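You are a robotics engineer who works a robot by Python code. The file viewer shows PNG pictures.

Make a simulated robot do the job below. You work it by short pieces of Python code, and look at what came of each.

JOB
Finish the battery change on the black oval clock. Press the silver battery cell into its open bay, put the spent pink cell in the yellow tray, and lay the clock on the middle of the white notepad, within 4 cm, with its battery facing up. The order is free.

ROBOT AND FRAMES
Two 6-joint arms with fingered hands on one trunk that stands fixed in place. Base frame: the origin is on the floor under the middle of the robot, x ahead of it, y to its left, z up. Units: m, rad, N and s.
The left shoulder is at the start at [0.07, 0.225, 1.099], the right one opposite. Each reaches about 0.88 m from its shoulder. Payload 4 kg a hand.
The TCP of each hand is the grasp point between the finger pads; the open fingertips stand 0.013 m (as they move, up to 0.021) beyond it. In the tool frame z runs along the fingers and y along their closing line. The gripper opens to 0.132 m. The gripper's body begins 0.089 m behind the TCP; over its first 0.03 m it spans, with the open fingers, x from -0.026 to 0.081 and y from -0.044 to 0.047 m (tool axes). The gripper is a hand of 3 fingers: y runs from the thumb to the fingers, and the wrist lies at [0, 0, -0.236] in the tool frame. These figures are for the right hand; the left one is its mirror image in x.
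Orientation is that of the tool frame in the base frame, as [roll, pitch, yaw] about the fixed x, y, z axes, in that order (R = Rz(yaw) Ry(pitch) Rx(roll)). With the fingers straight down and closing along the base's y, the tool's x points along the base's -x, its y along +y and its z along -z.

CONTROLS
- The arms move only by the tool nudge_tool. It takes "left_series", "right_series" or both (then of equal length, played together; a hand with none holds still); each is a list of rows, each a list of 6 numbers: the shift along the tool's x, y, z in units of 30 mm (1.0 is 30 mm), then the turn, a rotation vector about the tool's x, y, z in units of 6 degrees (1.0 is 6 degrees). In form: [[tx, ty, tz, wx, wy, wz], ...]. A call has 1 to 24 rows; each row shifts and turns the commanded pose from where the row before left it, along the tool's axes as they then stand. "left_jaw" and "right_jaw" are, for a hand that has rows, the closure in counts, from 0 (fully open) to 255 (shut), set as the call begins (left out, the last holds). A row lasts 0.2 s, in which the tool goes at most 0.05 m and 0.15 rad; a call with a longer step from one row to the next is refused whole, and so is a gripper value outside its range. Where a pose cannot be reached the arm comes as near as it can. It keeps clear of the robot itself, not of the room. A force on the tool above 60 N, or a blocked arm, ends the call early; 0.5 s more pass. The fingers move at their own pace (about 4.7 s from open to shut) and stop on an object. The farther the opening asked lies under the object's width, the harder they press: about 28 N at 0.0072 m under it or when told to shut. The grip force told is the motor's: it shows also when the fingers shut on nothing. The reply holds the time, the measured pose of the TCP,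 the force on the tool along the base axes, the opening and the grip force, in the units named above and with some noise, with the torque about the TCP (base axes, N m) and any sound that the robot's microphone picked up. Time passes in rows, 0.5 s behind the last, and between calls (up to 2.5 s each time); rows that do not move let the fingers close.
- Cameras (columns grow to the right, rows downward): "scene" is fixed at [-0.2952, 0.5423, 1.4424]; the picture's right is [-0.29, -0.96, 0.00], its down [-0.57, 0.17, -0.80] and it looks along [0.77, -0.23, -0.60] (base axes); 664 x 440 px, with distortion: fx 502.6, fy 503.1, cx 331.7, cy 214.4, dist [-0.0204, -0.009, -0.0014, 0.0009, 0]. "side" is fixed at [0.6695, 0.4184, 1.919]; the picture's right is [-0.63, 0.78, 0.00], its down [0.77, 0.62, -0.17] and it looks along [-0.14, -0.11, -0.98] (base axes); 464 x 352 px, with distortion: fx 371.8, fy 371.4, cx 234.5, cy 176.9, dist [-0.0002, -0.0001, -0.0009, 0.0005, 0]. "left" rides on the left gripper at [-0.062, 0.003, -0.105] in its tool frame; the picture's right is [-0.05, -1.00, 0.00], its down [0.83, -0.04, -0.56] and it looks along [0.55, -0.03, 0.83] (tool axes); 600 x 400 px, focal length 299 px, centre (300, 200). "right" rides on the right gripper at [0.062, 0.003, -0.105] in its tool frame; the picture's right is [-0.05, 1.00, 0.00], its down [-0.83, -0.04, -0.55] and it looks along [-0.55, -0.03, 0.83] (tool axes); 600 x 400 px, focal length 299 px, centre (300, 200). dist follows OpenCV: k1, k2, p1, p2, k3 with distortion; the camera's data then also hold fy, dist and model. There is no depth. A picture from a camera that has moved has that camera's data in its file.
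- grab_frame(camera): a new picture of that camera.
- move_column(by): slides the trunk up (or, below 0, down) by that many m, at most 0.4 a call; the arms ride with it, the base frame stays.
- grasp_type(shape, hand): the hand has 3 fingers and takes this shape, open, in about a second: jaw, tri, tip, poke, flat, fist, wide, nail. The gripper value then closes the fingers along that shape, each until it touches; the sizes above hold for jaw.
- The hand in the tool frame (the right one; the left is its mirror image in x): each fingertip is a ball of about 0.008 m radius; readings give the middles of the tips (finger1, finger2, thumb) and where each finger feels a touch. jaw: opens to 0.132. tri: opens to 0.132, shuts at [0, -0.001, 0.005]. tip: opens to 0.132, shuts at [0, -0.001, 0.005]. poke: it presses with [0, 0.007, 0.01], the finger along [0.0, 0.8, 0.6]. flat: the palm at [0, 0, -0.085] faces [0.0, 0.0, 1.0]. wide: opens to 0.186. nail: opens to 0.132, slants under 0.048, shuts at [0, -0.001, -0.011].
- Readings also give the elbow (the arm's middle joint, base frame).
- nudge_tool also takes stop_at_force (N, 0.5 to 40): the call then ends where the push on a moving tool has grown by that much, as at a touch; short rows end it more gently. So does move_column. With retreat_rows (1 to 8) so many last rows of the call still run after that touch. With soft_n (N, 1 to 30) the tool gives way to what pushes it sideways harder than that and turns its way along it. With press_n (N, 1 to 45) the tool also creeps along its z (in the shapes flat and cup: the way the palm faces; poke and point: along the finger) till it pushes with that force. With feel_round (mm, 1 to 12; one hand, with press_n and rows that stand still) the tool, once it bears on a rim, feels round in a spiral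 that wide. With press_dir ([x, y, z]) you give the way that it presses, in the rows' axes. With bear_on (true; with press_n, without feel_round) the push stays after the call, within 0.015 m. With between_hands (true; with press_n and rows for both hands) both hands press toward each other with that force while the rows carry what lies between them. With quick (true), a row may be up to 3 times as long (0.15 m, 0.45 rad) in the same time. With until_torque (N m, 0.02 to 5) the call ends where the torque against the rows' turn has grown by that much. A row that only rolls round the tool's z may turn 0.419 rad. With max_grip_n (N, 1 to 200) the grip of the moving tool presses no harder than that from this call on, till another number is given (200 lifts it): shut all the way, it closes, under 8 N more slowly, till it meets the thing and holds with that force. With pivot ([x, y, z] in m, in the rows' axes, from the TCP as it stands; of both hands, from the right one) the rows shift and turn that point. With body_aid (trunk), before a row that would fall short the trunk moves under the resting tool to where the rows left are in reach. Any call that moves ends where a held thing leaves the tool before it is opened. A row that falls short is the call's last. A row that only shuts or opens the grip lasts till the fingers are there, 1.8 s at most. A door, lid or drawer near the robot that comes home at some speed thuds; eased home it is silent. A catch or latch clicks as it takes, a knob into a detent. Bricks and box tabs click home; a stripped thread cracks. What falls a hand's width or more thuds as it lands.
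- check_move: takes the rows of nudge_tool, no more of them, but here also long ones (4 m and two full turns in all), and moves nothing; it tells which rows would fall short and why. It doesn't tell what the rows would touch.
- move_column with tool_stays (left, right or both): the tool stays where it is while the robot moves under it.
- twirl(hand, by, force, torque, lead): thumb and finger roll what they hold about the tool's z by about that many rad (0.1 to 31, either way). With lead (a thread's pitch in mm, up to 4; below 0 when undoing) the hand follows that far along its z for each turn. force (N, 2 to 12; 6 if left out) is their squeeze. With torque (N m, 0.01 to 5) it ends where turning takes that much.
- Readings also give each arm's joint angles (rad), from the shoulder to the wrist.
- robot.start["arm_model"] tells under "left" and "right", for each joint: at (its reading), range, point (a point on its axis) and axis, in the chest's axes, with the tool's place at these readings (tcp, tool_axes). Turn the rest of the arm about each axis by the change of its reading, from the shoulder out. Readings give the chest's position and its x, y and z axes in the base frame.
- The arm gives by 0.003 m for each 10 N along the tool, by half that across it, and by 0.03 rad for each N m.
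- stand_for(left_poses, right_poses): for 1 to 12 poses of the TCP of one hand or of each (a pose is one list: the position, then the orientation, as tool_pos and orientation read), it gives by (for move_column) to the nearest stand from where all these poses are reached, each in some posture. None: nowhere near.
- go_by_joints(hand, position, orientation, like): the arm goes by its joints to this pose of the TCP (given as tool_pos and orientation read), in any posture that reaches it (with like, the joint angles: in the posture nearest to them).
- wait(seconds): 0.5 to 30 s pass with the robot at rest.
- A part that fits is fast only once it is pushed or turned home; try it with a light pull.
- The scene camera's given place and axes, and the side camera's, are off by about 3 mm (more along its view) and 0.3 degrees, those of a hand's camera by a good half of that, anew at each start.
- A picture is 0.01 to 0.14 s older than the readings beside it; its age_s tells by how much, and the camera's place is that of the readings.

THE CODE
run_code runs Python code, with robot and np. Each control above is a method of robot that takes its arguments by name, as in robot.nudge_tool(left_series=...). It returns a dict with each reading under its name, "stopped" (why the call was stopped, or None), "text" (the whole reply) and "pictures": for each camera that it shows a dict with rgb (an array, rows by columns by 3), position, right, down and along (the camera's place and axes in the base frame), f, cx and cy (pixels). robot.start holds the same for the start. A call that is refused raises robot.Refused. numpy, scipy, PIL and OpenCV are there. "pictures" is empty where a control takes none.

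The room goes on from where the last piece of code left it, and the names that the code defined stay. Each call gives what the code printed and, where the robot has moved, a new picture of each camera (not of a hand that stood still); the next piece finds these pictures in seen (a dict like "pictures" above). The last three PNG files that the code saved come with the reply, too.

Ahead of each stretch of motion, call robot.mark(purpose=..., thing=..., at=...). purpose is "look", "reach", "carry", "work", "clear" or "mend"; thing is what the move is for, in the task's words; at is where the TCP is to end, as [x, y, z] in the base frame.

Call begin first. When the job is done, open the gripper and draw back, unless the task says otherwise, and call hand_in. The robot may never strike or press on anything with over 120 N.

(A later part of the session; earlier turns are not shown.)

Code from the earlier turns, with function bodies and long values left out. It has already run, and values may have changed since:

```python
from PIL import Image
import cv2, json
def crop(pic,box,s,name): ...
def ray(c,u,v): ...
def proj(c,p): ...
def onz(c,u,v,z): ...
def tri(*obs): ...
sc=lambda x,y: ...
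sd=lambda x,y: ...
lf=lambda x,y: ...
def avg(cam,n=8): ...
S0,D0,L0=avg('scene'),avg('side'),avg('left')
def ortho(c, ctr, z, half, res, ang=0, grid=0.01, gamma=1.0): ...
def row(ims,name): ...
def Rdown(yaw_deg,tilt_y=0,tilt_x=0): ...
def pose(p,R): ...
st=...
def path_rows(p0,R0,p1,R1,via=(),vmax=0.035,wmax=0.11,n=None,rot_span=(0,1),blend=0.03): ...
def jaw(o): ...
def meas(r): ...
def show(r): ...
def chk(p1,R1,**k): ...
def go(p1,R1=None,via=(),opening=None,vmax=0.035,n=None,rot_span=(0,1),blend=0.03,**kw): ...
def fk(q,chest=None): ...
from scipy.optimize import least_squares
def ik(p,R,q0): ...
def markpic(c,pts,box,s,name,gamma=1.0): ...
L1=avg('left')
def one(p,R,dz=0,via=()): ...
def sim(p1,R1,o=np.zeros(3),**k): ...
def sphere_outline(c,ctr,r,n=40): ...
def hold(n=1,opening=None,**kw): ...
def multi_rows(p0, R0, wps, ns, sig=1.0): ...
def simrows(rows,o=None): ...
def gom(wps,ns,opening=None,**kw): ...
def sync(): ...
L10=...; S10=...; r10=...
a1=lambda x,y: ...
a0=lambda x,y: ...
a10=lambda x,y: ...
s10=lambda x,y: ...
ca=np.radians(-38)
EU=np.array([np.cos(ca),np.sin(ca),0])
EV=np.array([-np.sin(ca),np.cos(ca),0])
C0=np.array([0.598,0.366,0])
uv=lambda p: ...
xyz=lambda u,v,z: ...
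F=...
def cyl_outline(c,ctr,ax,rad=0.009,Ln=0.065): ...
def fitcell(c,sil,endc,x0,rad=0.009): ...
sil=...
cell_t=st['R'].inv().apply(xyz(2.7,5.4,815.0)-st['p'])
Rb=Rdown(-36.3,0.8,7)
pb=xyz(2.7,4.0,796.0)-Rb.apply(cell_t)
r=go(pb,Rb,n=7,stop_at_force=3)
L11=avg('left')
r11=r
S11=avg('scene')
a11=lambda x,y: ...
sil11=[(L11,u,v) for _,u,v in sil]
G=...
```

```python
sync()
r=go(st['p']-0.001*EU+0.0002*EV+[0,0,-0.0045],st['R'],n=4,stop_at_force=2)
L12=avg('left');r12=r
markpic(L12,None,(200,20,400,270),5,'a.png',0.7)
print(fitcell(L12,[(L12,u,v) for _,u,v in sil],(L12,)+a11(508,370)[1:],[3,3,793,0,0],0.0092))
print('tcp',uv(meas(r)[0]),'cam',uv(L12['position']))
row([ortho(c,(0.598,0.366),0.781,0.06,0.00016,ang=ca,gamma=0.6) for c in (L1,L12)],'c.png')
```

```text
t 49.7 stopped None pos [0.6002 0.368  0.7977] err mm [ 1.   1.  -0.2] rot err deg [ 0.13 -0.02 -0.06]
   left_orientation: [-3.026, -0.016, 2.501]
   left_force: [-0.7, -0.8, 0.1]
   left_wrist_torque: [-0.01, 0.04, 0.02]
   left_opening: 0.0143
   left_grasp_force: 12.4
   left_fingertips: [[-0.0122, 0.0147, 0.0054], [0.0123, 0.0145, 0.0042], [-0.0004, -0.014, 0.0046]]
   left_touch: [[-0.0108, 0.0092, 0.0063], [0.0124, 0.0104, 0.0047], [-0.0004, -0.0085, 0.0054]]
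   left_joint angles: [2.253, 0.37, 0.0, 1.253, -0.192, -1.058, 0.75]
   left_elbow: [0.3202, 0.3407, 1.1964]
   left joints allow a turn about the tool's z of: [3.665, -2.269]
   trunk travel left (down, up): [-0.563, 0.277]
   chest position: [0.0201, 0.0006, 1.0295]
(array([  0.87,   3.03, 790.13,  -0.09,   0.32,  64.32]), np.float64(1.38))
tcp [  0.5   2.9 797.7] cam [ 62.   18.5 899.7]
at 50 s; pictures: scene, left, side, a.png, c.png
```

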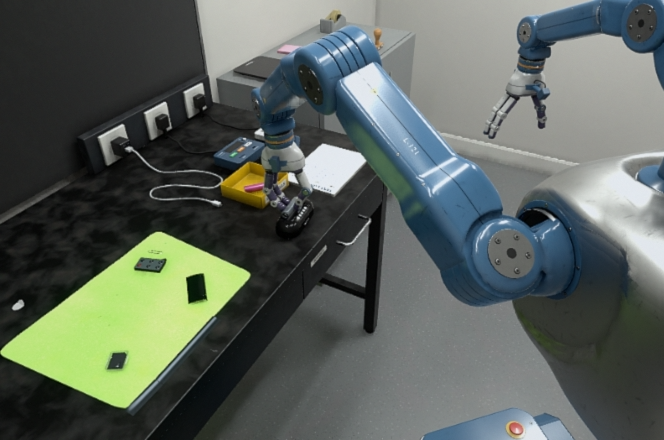

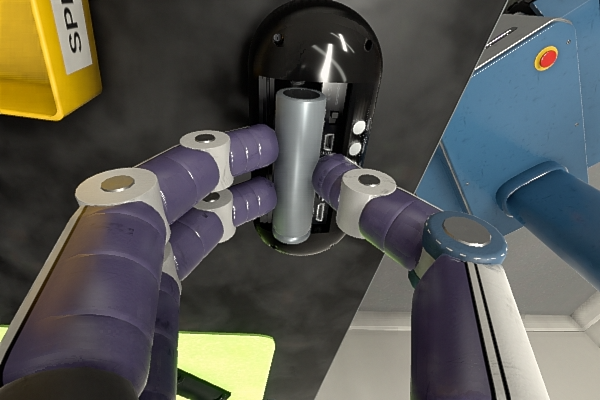

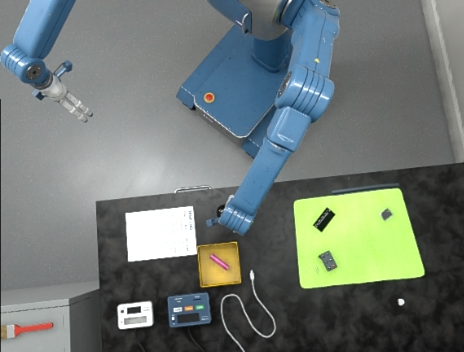

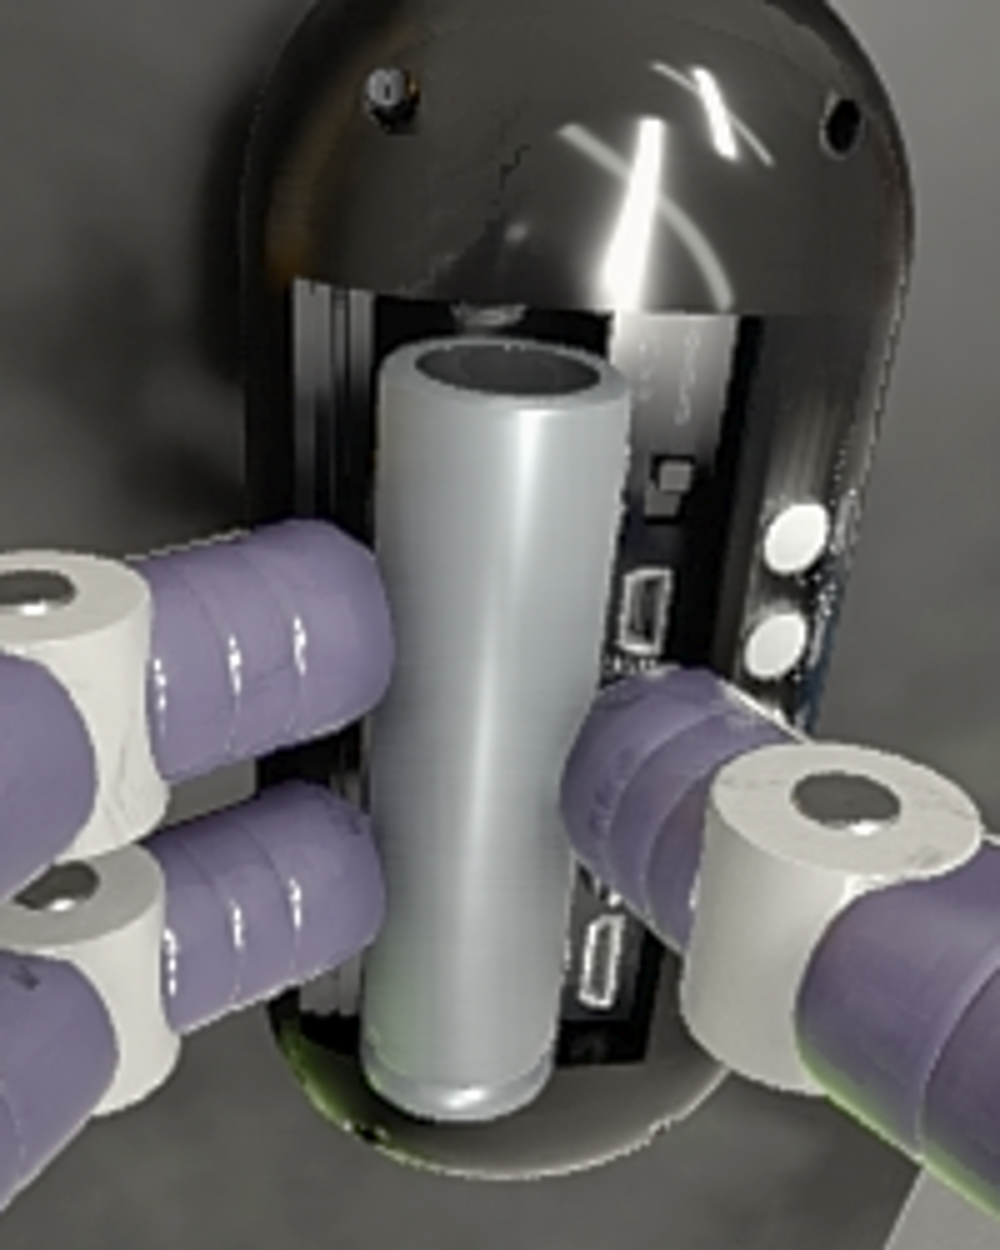

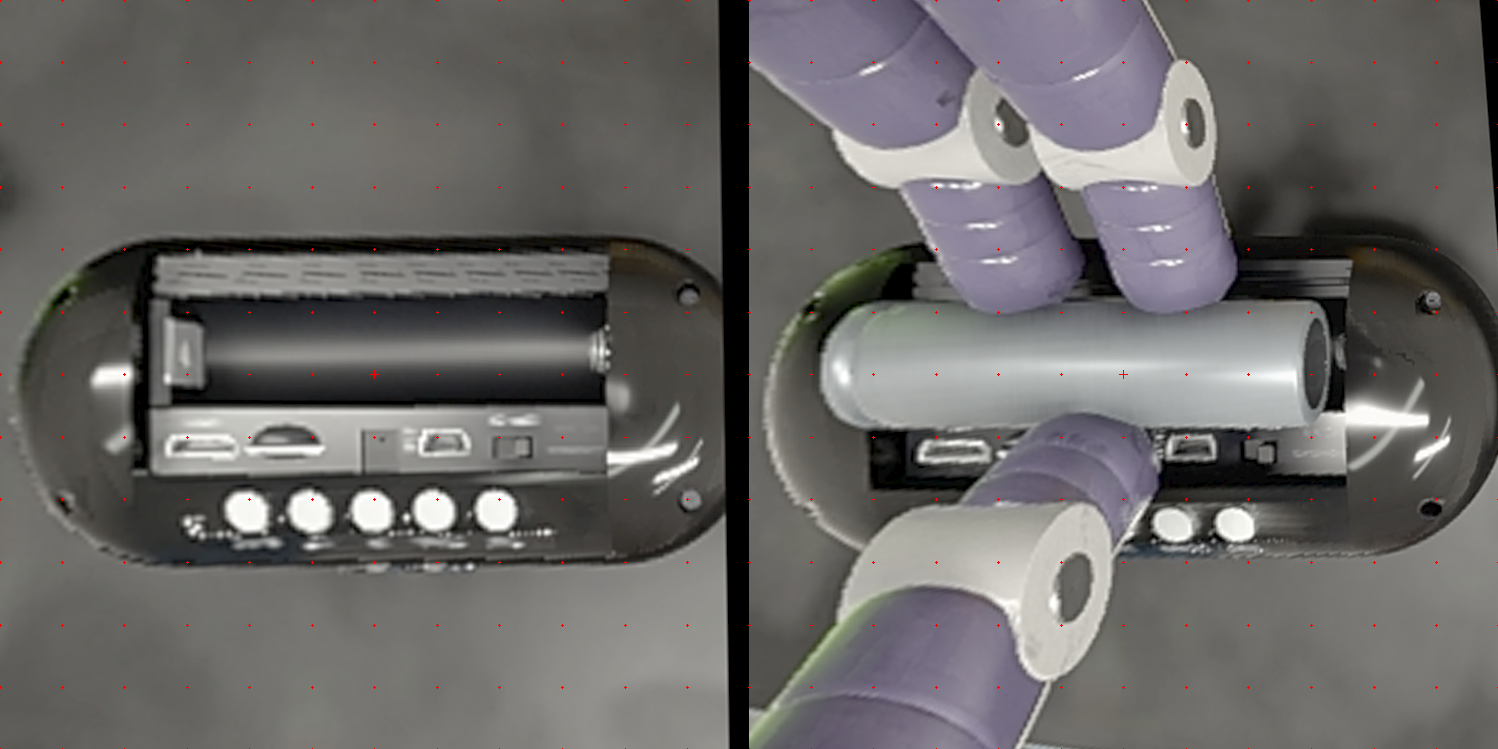

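```python
sync()
up=st['R'].inv().apply([0,0,0.0012])/0.03
r=robot.nudge_tool(left_series=[list(map(float,up))+[0,0,0],[0]*6,[0]*6],left_jaw=jaw(0.021));st['last']=r;show(r)
L13=avg('left');S13=avg('scene')
markpic(L13,None,(200,20,400,270),5,'a.png',0.7)
markpic(S13,None,(250,150,340,250),10,'b.png',0.7)
```

```text
t 50.6 stopped None pos [0.5999 0.3676 0.7992] err mm [-0.3 -0.4  1.5] rot err deg [0. 0. 0.]
   left_orientation: [-3.026, -0.016, 2.501]
   left_force: [0.2, 0.4, -0.2]
   left_mean force: [-0.05, 0.32, -0.15]
   left_wrist_torque: [-0.01, 0.02, -0.01]
   left_opening: 0.0207
   left_grasp_force: 0.0
   left_fingertips: [[-0.012, 0.0177, 0.005], [0.0125, 0.0181, 0.0049], [0.0004, -0.0177, 0.0045]]
   left_joint angles: [2.255, 0.37, 0.0, 1.253, -0.192, -1.061, 0.75]
   left_elbow: [0.3251, 0.3431, 1.1958]
   left joints allow a turn about the tool's z of: [3.665, -2.269]
   trunk travel left (down, up): [-0.563, 0.277]
   chest position: [0.0201, 0.0006, 1.0295]
at 51 s; pictures: scene, left, side, a.png, b.png
```

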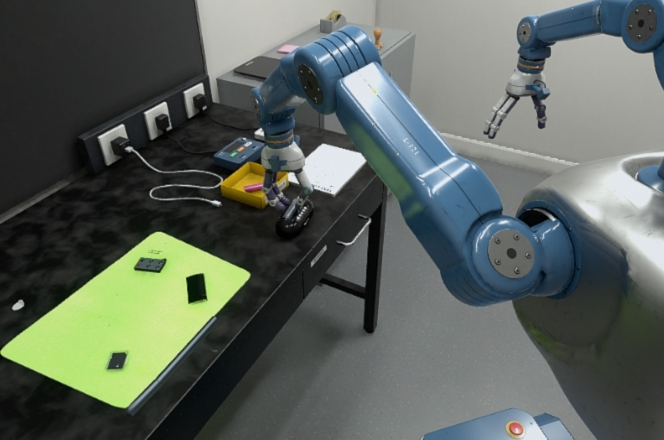

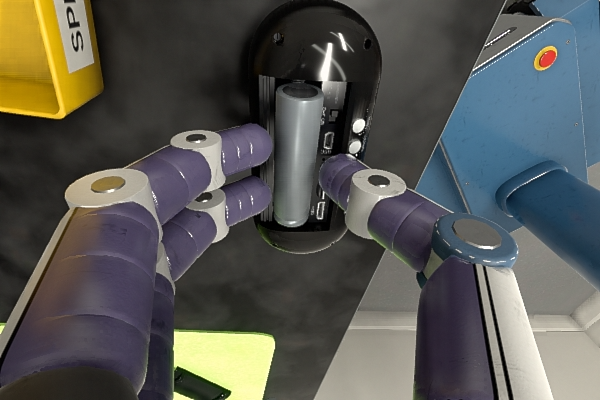

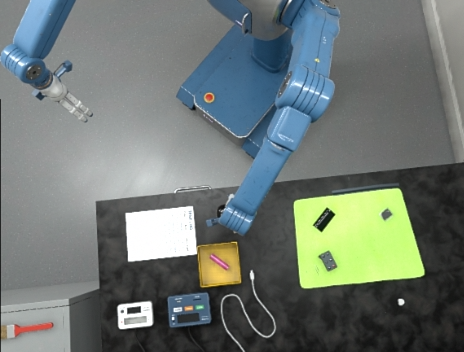

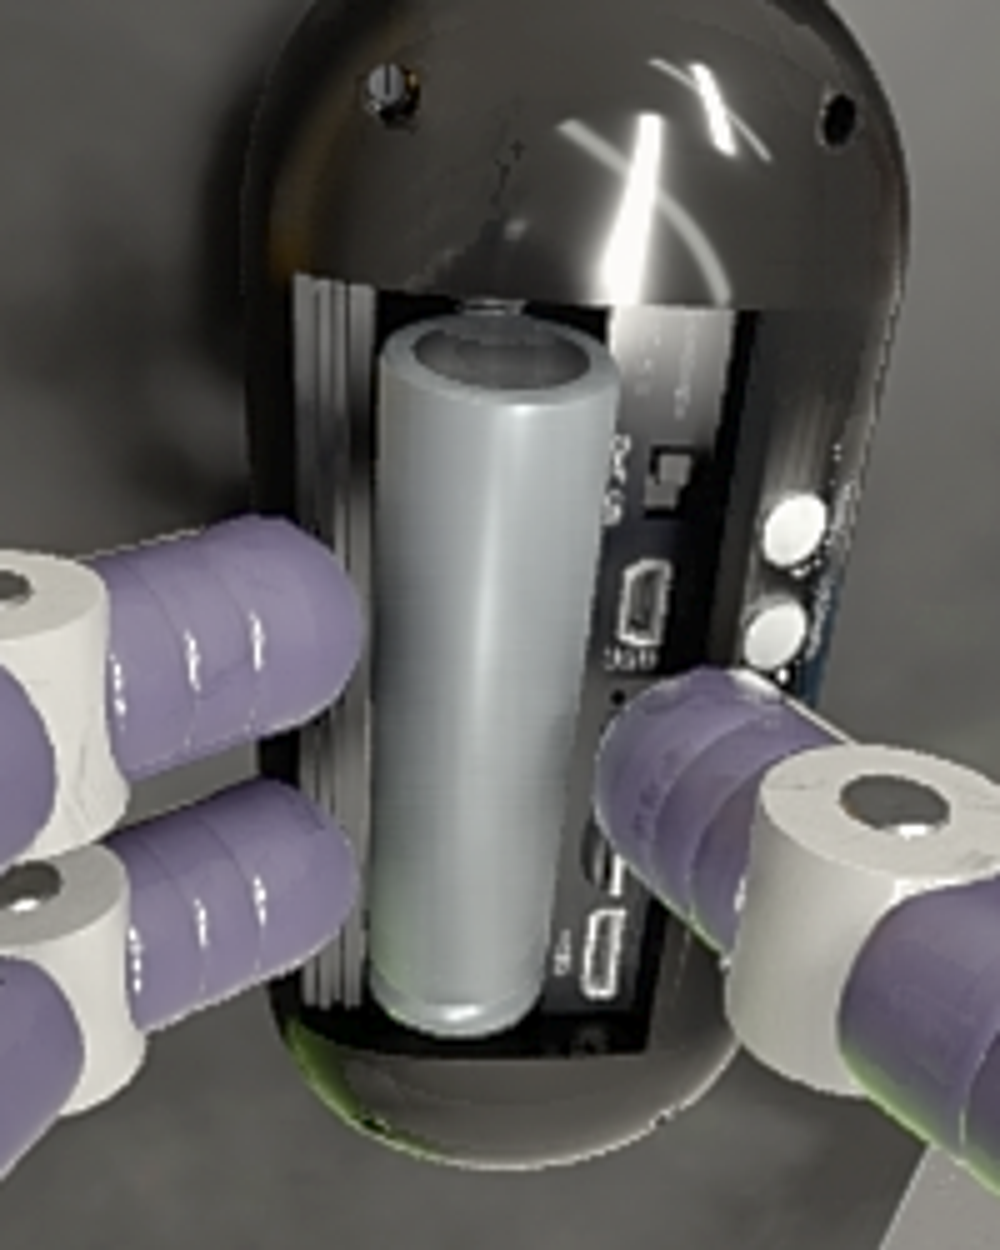

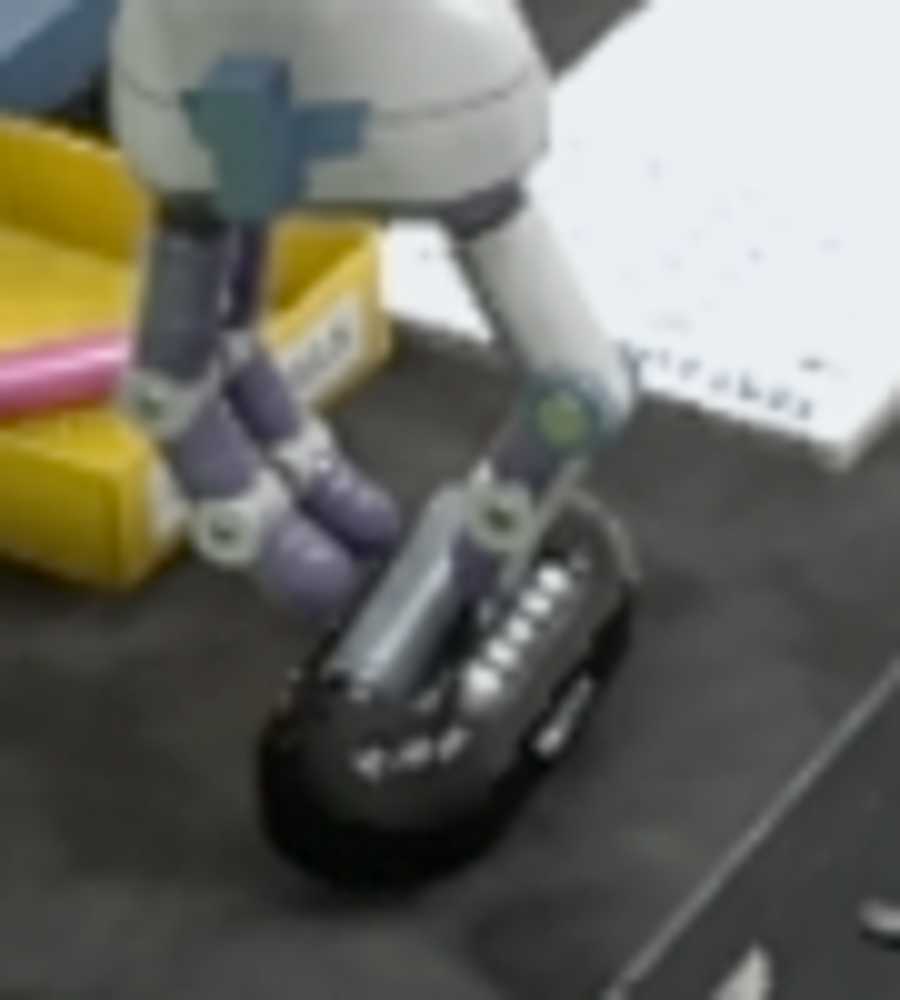

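```python
a13=lambda x,y:(L13,200+x/5-.5,20+y/5-.5)
sil13=[a13(*q) for q in [(380,370),(377,520),(372,720),(369,900),(369,975),(455,1038),(400,1024),(510,1026),(544,970),(562,820),(588,600),(618,390),(500,314)]]
print(fitcell(L13,sil13,a13(501,358),[2,4,783,0,6],0.0092))
print('tcp',uv(meas(r)[0]),'cam',uv(L13['position']))
row([ortho(c,(0.598,0.366),0.781,0.06,0.00016,ang=ca,gamma=0.6) for c in (L1,L13)],'c.png')
```

```text
(array([ -0.69,   3.11, 781.04,   0.83,   6.08,  65.27]), np.float64(0.5))
tcp [  0.5   2.4 799.2] cam [ 62.   19.5 901.7]
at 51 s; pictures: c.png
```

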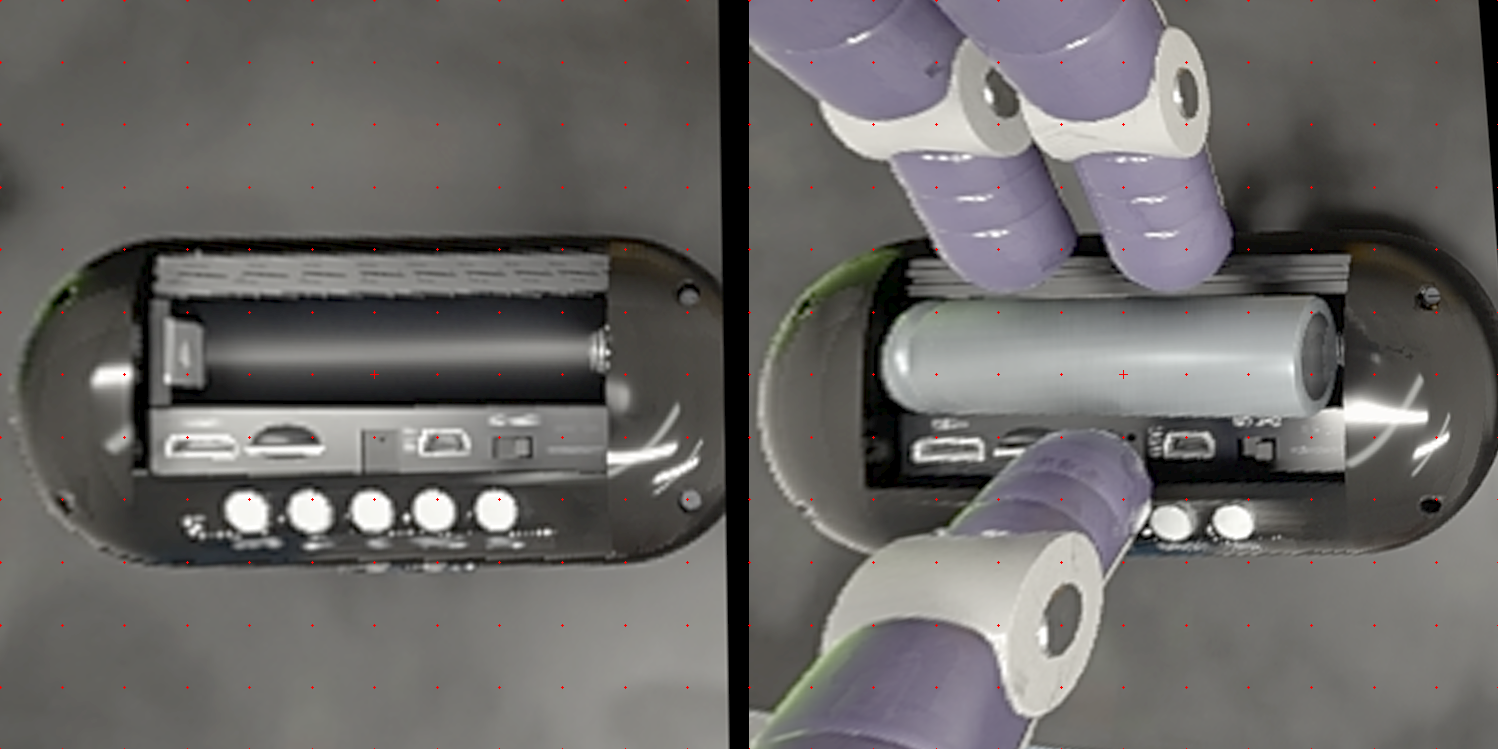

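```python
robot.mark(purpose='work',thing='silver battery cell',at=list(map(float,xyz(13,2.4,796))))
sync()
Rp=Rdown(-37.6)
r=gom([(xyz(3,2.4,806.5),Rdown(-37,0.5,4)),(xyz(13,2.4,806.5),Rp)],[1,2],opening=0,max_grip_n=25)
L14=avg('left')
markpic(L14,None,(200,20,400,270),5,'a.png',0.7)
print('tcp',uv(meas(r)[0]),'cam',uv(L14['position']))
```

```text
t 52.1 stopped None pos [0.6094 0.3596 0.8067] err mm [-0.3 -0.3  0.2] rot err deg [ 0.03  0.19 -0.08]
   left_orientation: [-3.14, -0.003, 2.484]
   left_force: [0.5, 1.3, -0.4]
   left_wrist_torque: [-0.04, -0.02, -0.01]
   left_opening: 0.0
   left_grasp_force: 20.3
   left_fingertips: [[-0.012, 0.0034, 0.0053], [0.0117, 0.0052, 0.0049], [-0.0001, -0.0054, 0.0029]]
   left_joint angles: [2.313, 0.325, 0.0, 1.346, -0.264, -0.941, 0.824]
   left_elbow: [0.3153, 0.329, 1.215]
   left joints allow a turn about the tool's z of: [3.665, -2.094]
   trunk travel left (down, up): [-0.563, 0.277]
   chest position: [0.02, 0.0006, 1.0295]
tcp [ 12.9   2.  806.7] cam [ 75.    6.7 911. ]
at 52 s; pictures: scene, left, side, a.png
```

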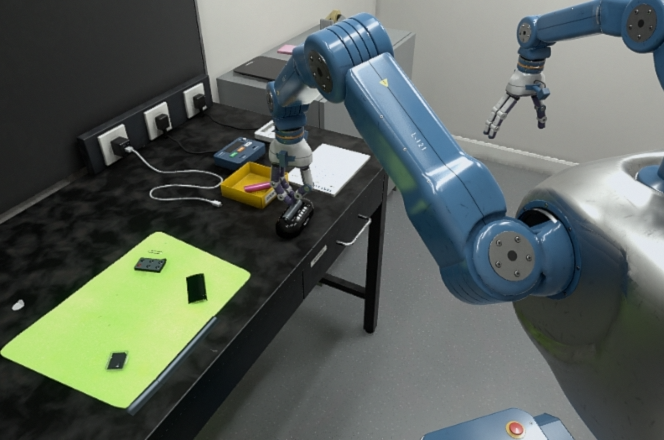

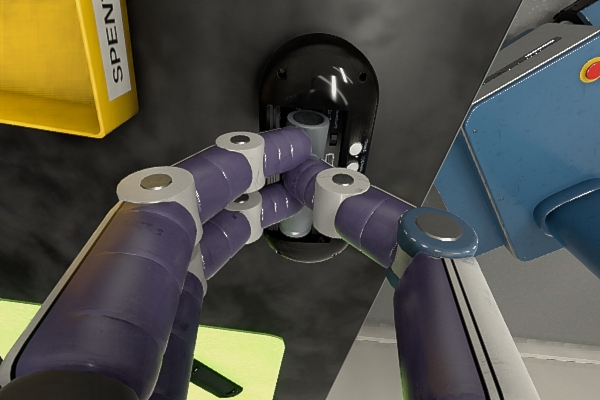

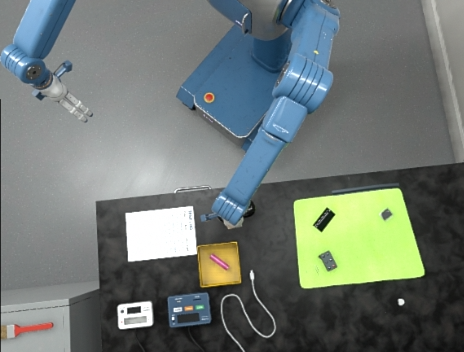

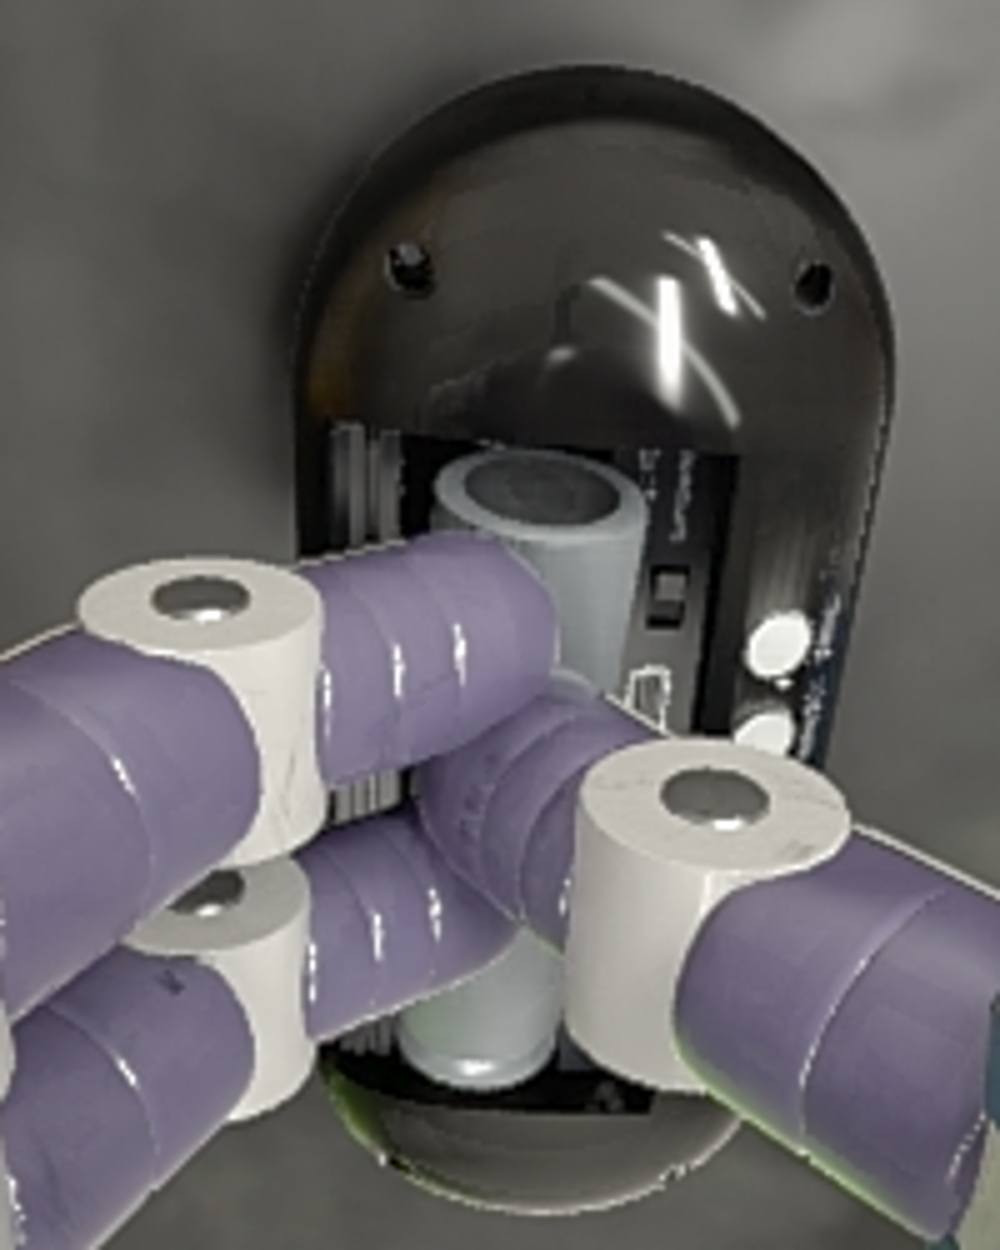

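```python
sync()
r=hold(7,press_n=18)
L15=avg('left');S15=avg('scene')
markpic(L15,None,(200,20,400,270),5,'a.png',0.7)
markpic(S15,None,(250,150,340,250),10,'b.png',0.7)
print('tcp',uv(meas(r)[0]),'cam',uv(L15['position']))
```

```text
t 53.7 stopped None pos [0.6108 0.3601 0.8036] err mm [ 1.4  0.5 -3.1] rot err deg [-0.11 -0.64  0.12]
   left_orientation: [3.138, 0.007, 2.486]
   left_force: [-1.4, 4.1, 17.5]
   left_mean force: [-0.59, 3.69, 14.38]
   left_wrist_torque: [-0.09, -0.11, 0.08]
   left_opening: 0.0
   left_grasp_force: 4.5
   left_fingertips: [[-0.012, 0.0034, 0.0053], [0.012, 0.0048, 0.0038], [0.0004, -0.0036, 0.0021]]
   left_touch: [[-0.0144, 0.0023, 0.0115], -, [-0.004, -0.0016, 0.0089]]
   left_joint angles: [2.306, 0.328, 0.0, 1.347, -0.264, -0.922, 0.824]
   left_elbow: [0.3179, 0.3294, 1.2114]
   left joints allow a turn about the tool's z of: [3.665, -2.094]
   trunk travel left (down, up): [-0.563, 0.277]
   chest position: [0.0189, -0.0006, 1.0305]
tcp [ 13.7   3.2 803.6] cam [ 72.4   6.9 909.7]
at 54 s; pictures: scene, side, a.png, b.png
```

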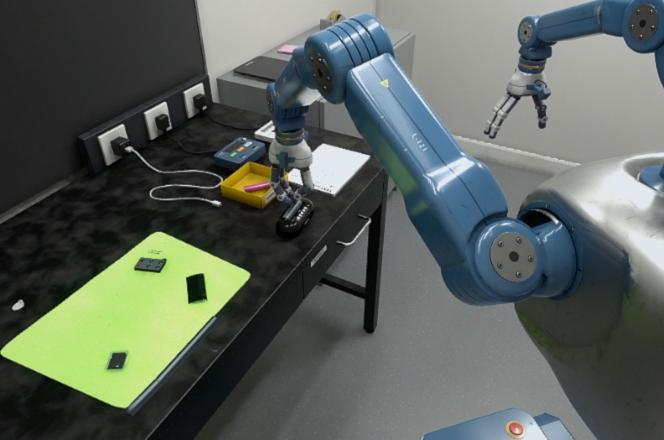

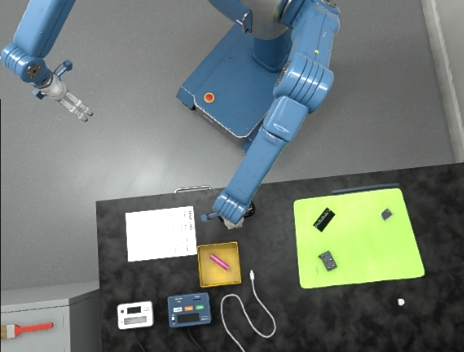

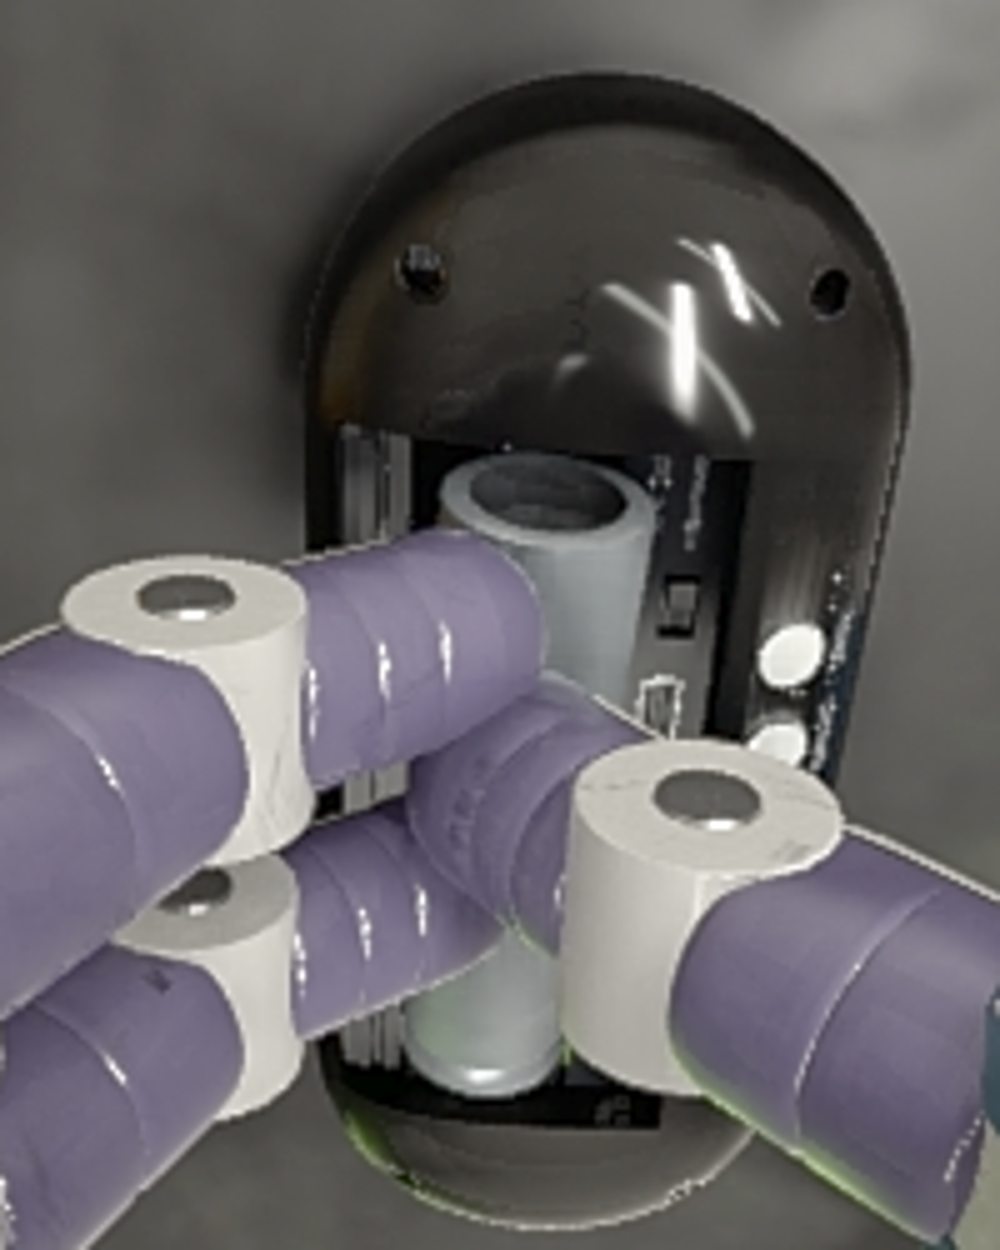

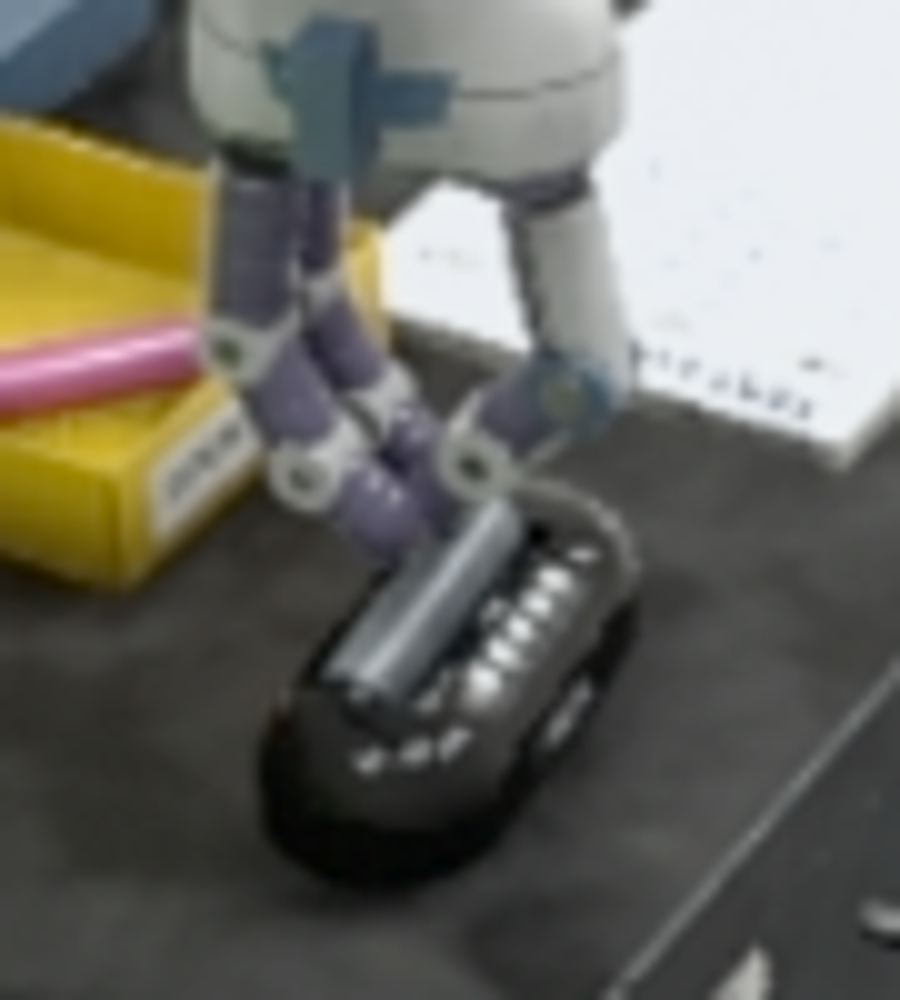

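```python
sync()
r=robot.nudge_tool(left_series=[[0,-0.015,0,0,0,0]]*2+[[0.]*6]*5,press_n=30);st['last']=r;show(r)
L15=avg('left');S15=avg('scene')
markpic(L15,None,(200,20,400,270),5,'a.png',0.7)
markpic(S15,None,(250,150,340,250),10,'b.png',0.7)
print('tcp',uv(meas(r)[0]),'cam',uv(L15['position']))
```

```text
t 55.6 stopped None pos [0.609  0.3582 0.7888] err mm [ -1.8  -1.9 -14.8] rot err deg [ 0.01  0.5  -0.23]
   left_orientation: [-3.14, 0.0, 2.482]
   left_force: [-0.7, 1.0, 14.7]
   left_mean force: [0.54, 5.18, 17.89]
   left_wrist_torque: [-0.09, 0.1, -0.06]
   left_opening: 0.0
   left_grasp_force: 8.5
   left_fingertips: [[-0.0126, 0.0038, 0.0056], [0.0128, 0.0051, 0.0047], [0.0, -0.0016, 0.0015]]
   left_touch: [-, -, [-0.0021, -0.0041, 0.0054]]
   left_joint angles: [2.272, 0.326, 0.0, 1.34, -0.255, -0.904, 0.815]
   left_elbow: [0.3247, 0.3292, 1.2051]
   left joints allow a turn about the tool's z of: [3.665, -2.094]
   trunk travel left (down, up): [-0.563, 0.277]
   chest position: [0.0186, -0.0005, 1.0295]
tcp [ 13.5   0.6 788.8] cam [ 73.3   5.1 892.9]
at 56 s; pictures: scene, left, side, a.png, b.png
```

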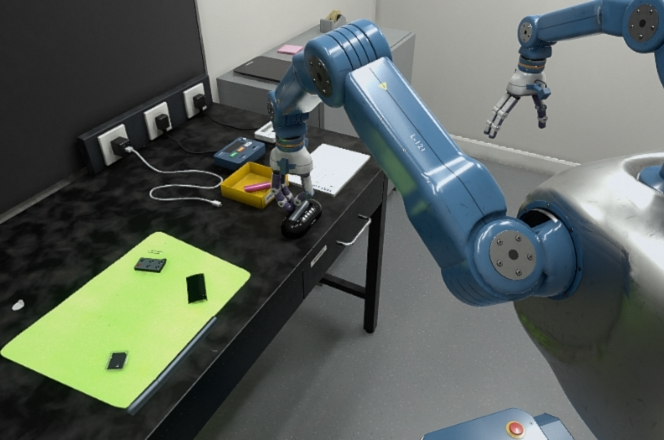

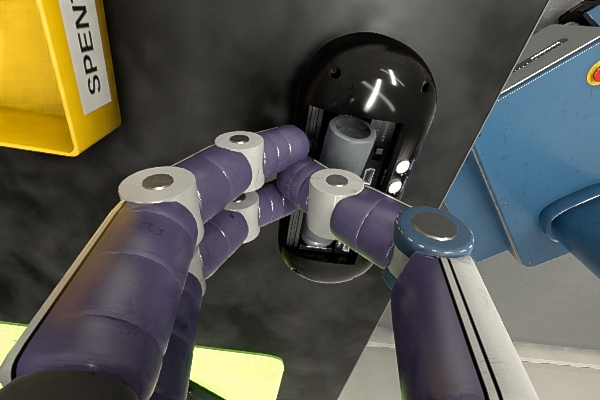

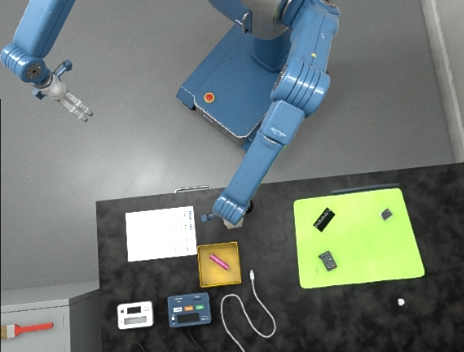

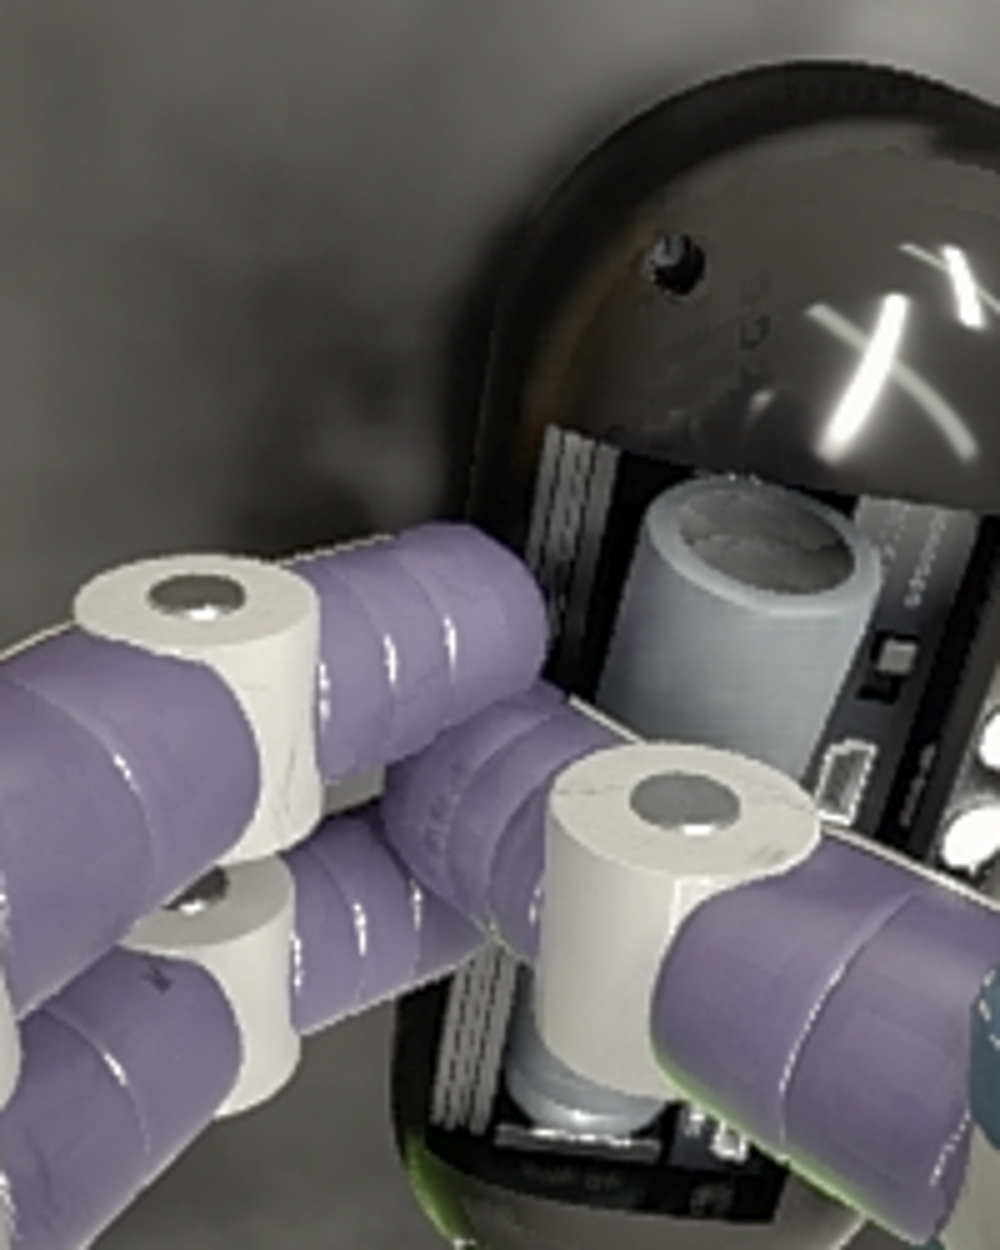

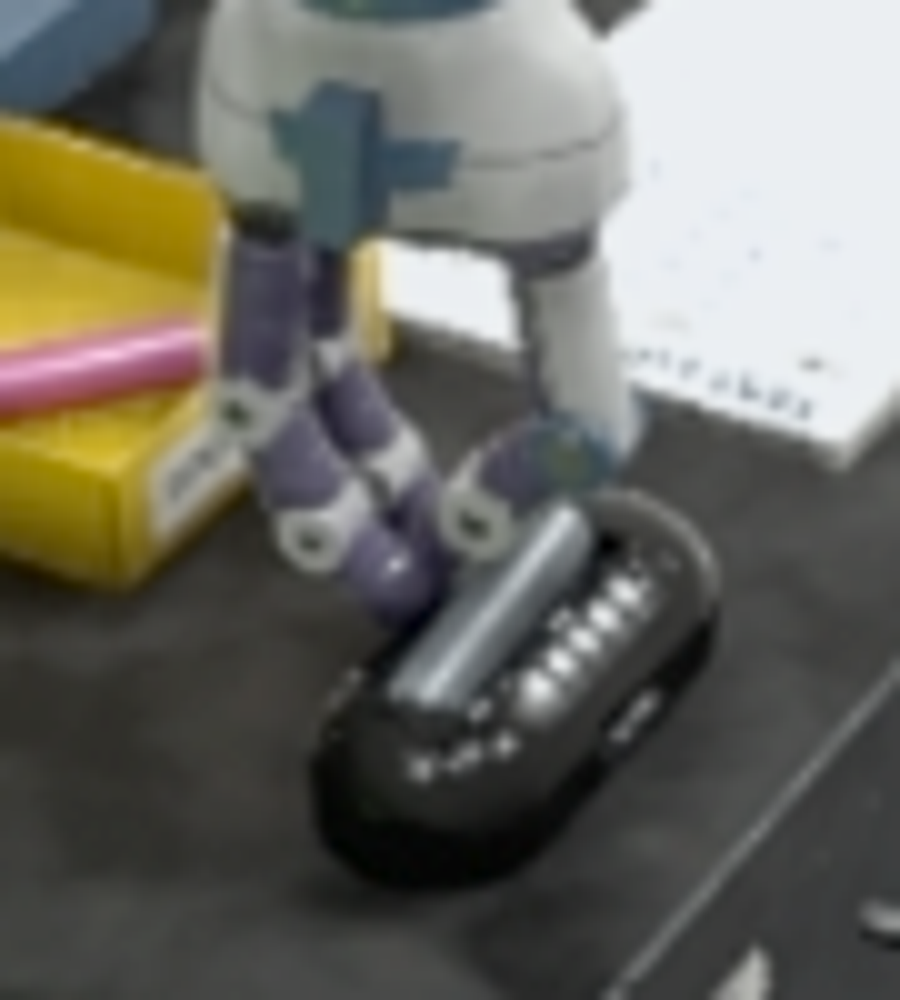

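```python
L15=avg('left',12)
markpic(L15,None,(270,80,440,290),6,'a.png',0.6)
markpic(L13,None,(265,65,345,125),12,'b.png',0.6)
markpic(L1,None,(255,25,305,60),14,'c1.png',0.6)
markpic(L1,None,(255,135,305,170),14,'c2.png',0.6)
markpic(L12,None,(275,70,325,105),14,'c3.png',0.6)
markpic(L10,None,(275,60,325,95),14,'c4.png',0.6)
o=Image.new('RGB',(1400,980))
for i in range(4): o.paste(Image.open(f'c{i+1}.png'),((i%2)*700,(i//2)*490))
o.save('c.png')
import os
for i in range(4): os.remove(f'c{i+1}.png')
Image.open('a.png').save('a.png');Image.open('b.png').save('b.png');o.save('c.png')
```

```text
at 56 s; pictures: a.png, b.png, c.png
```

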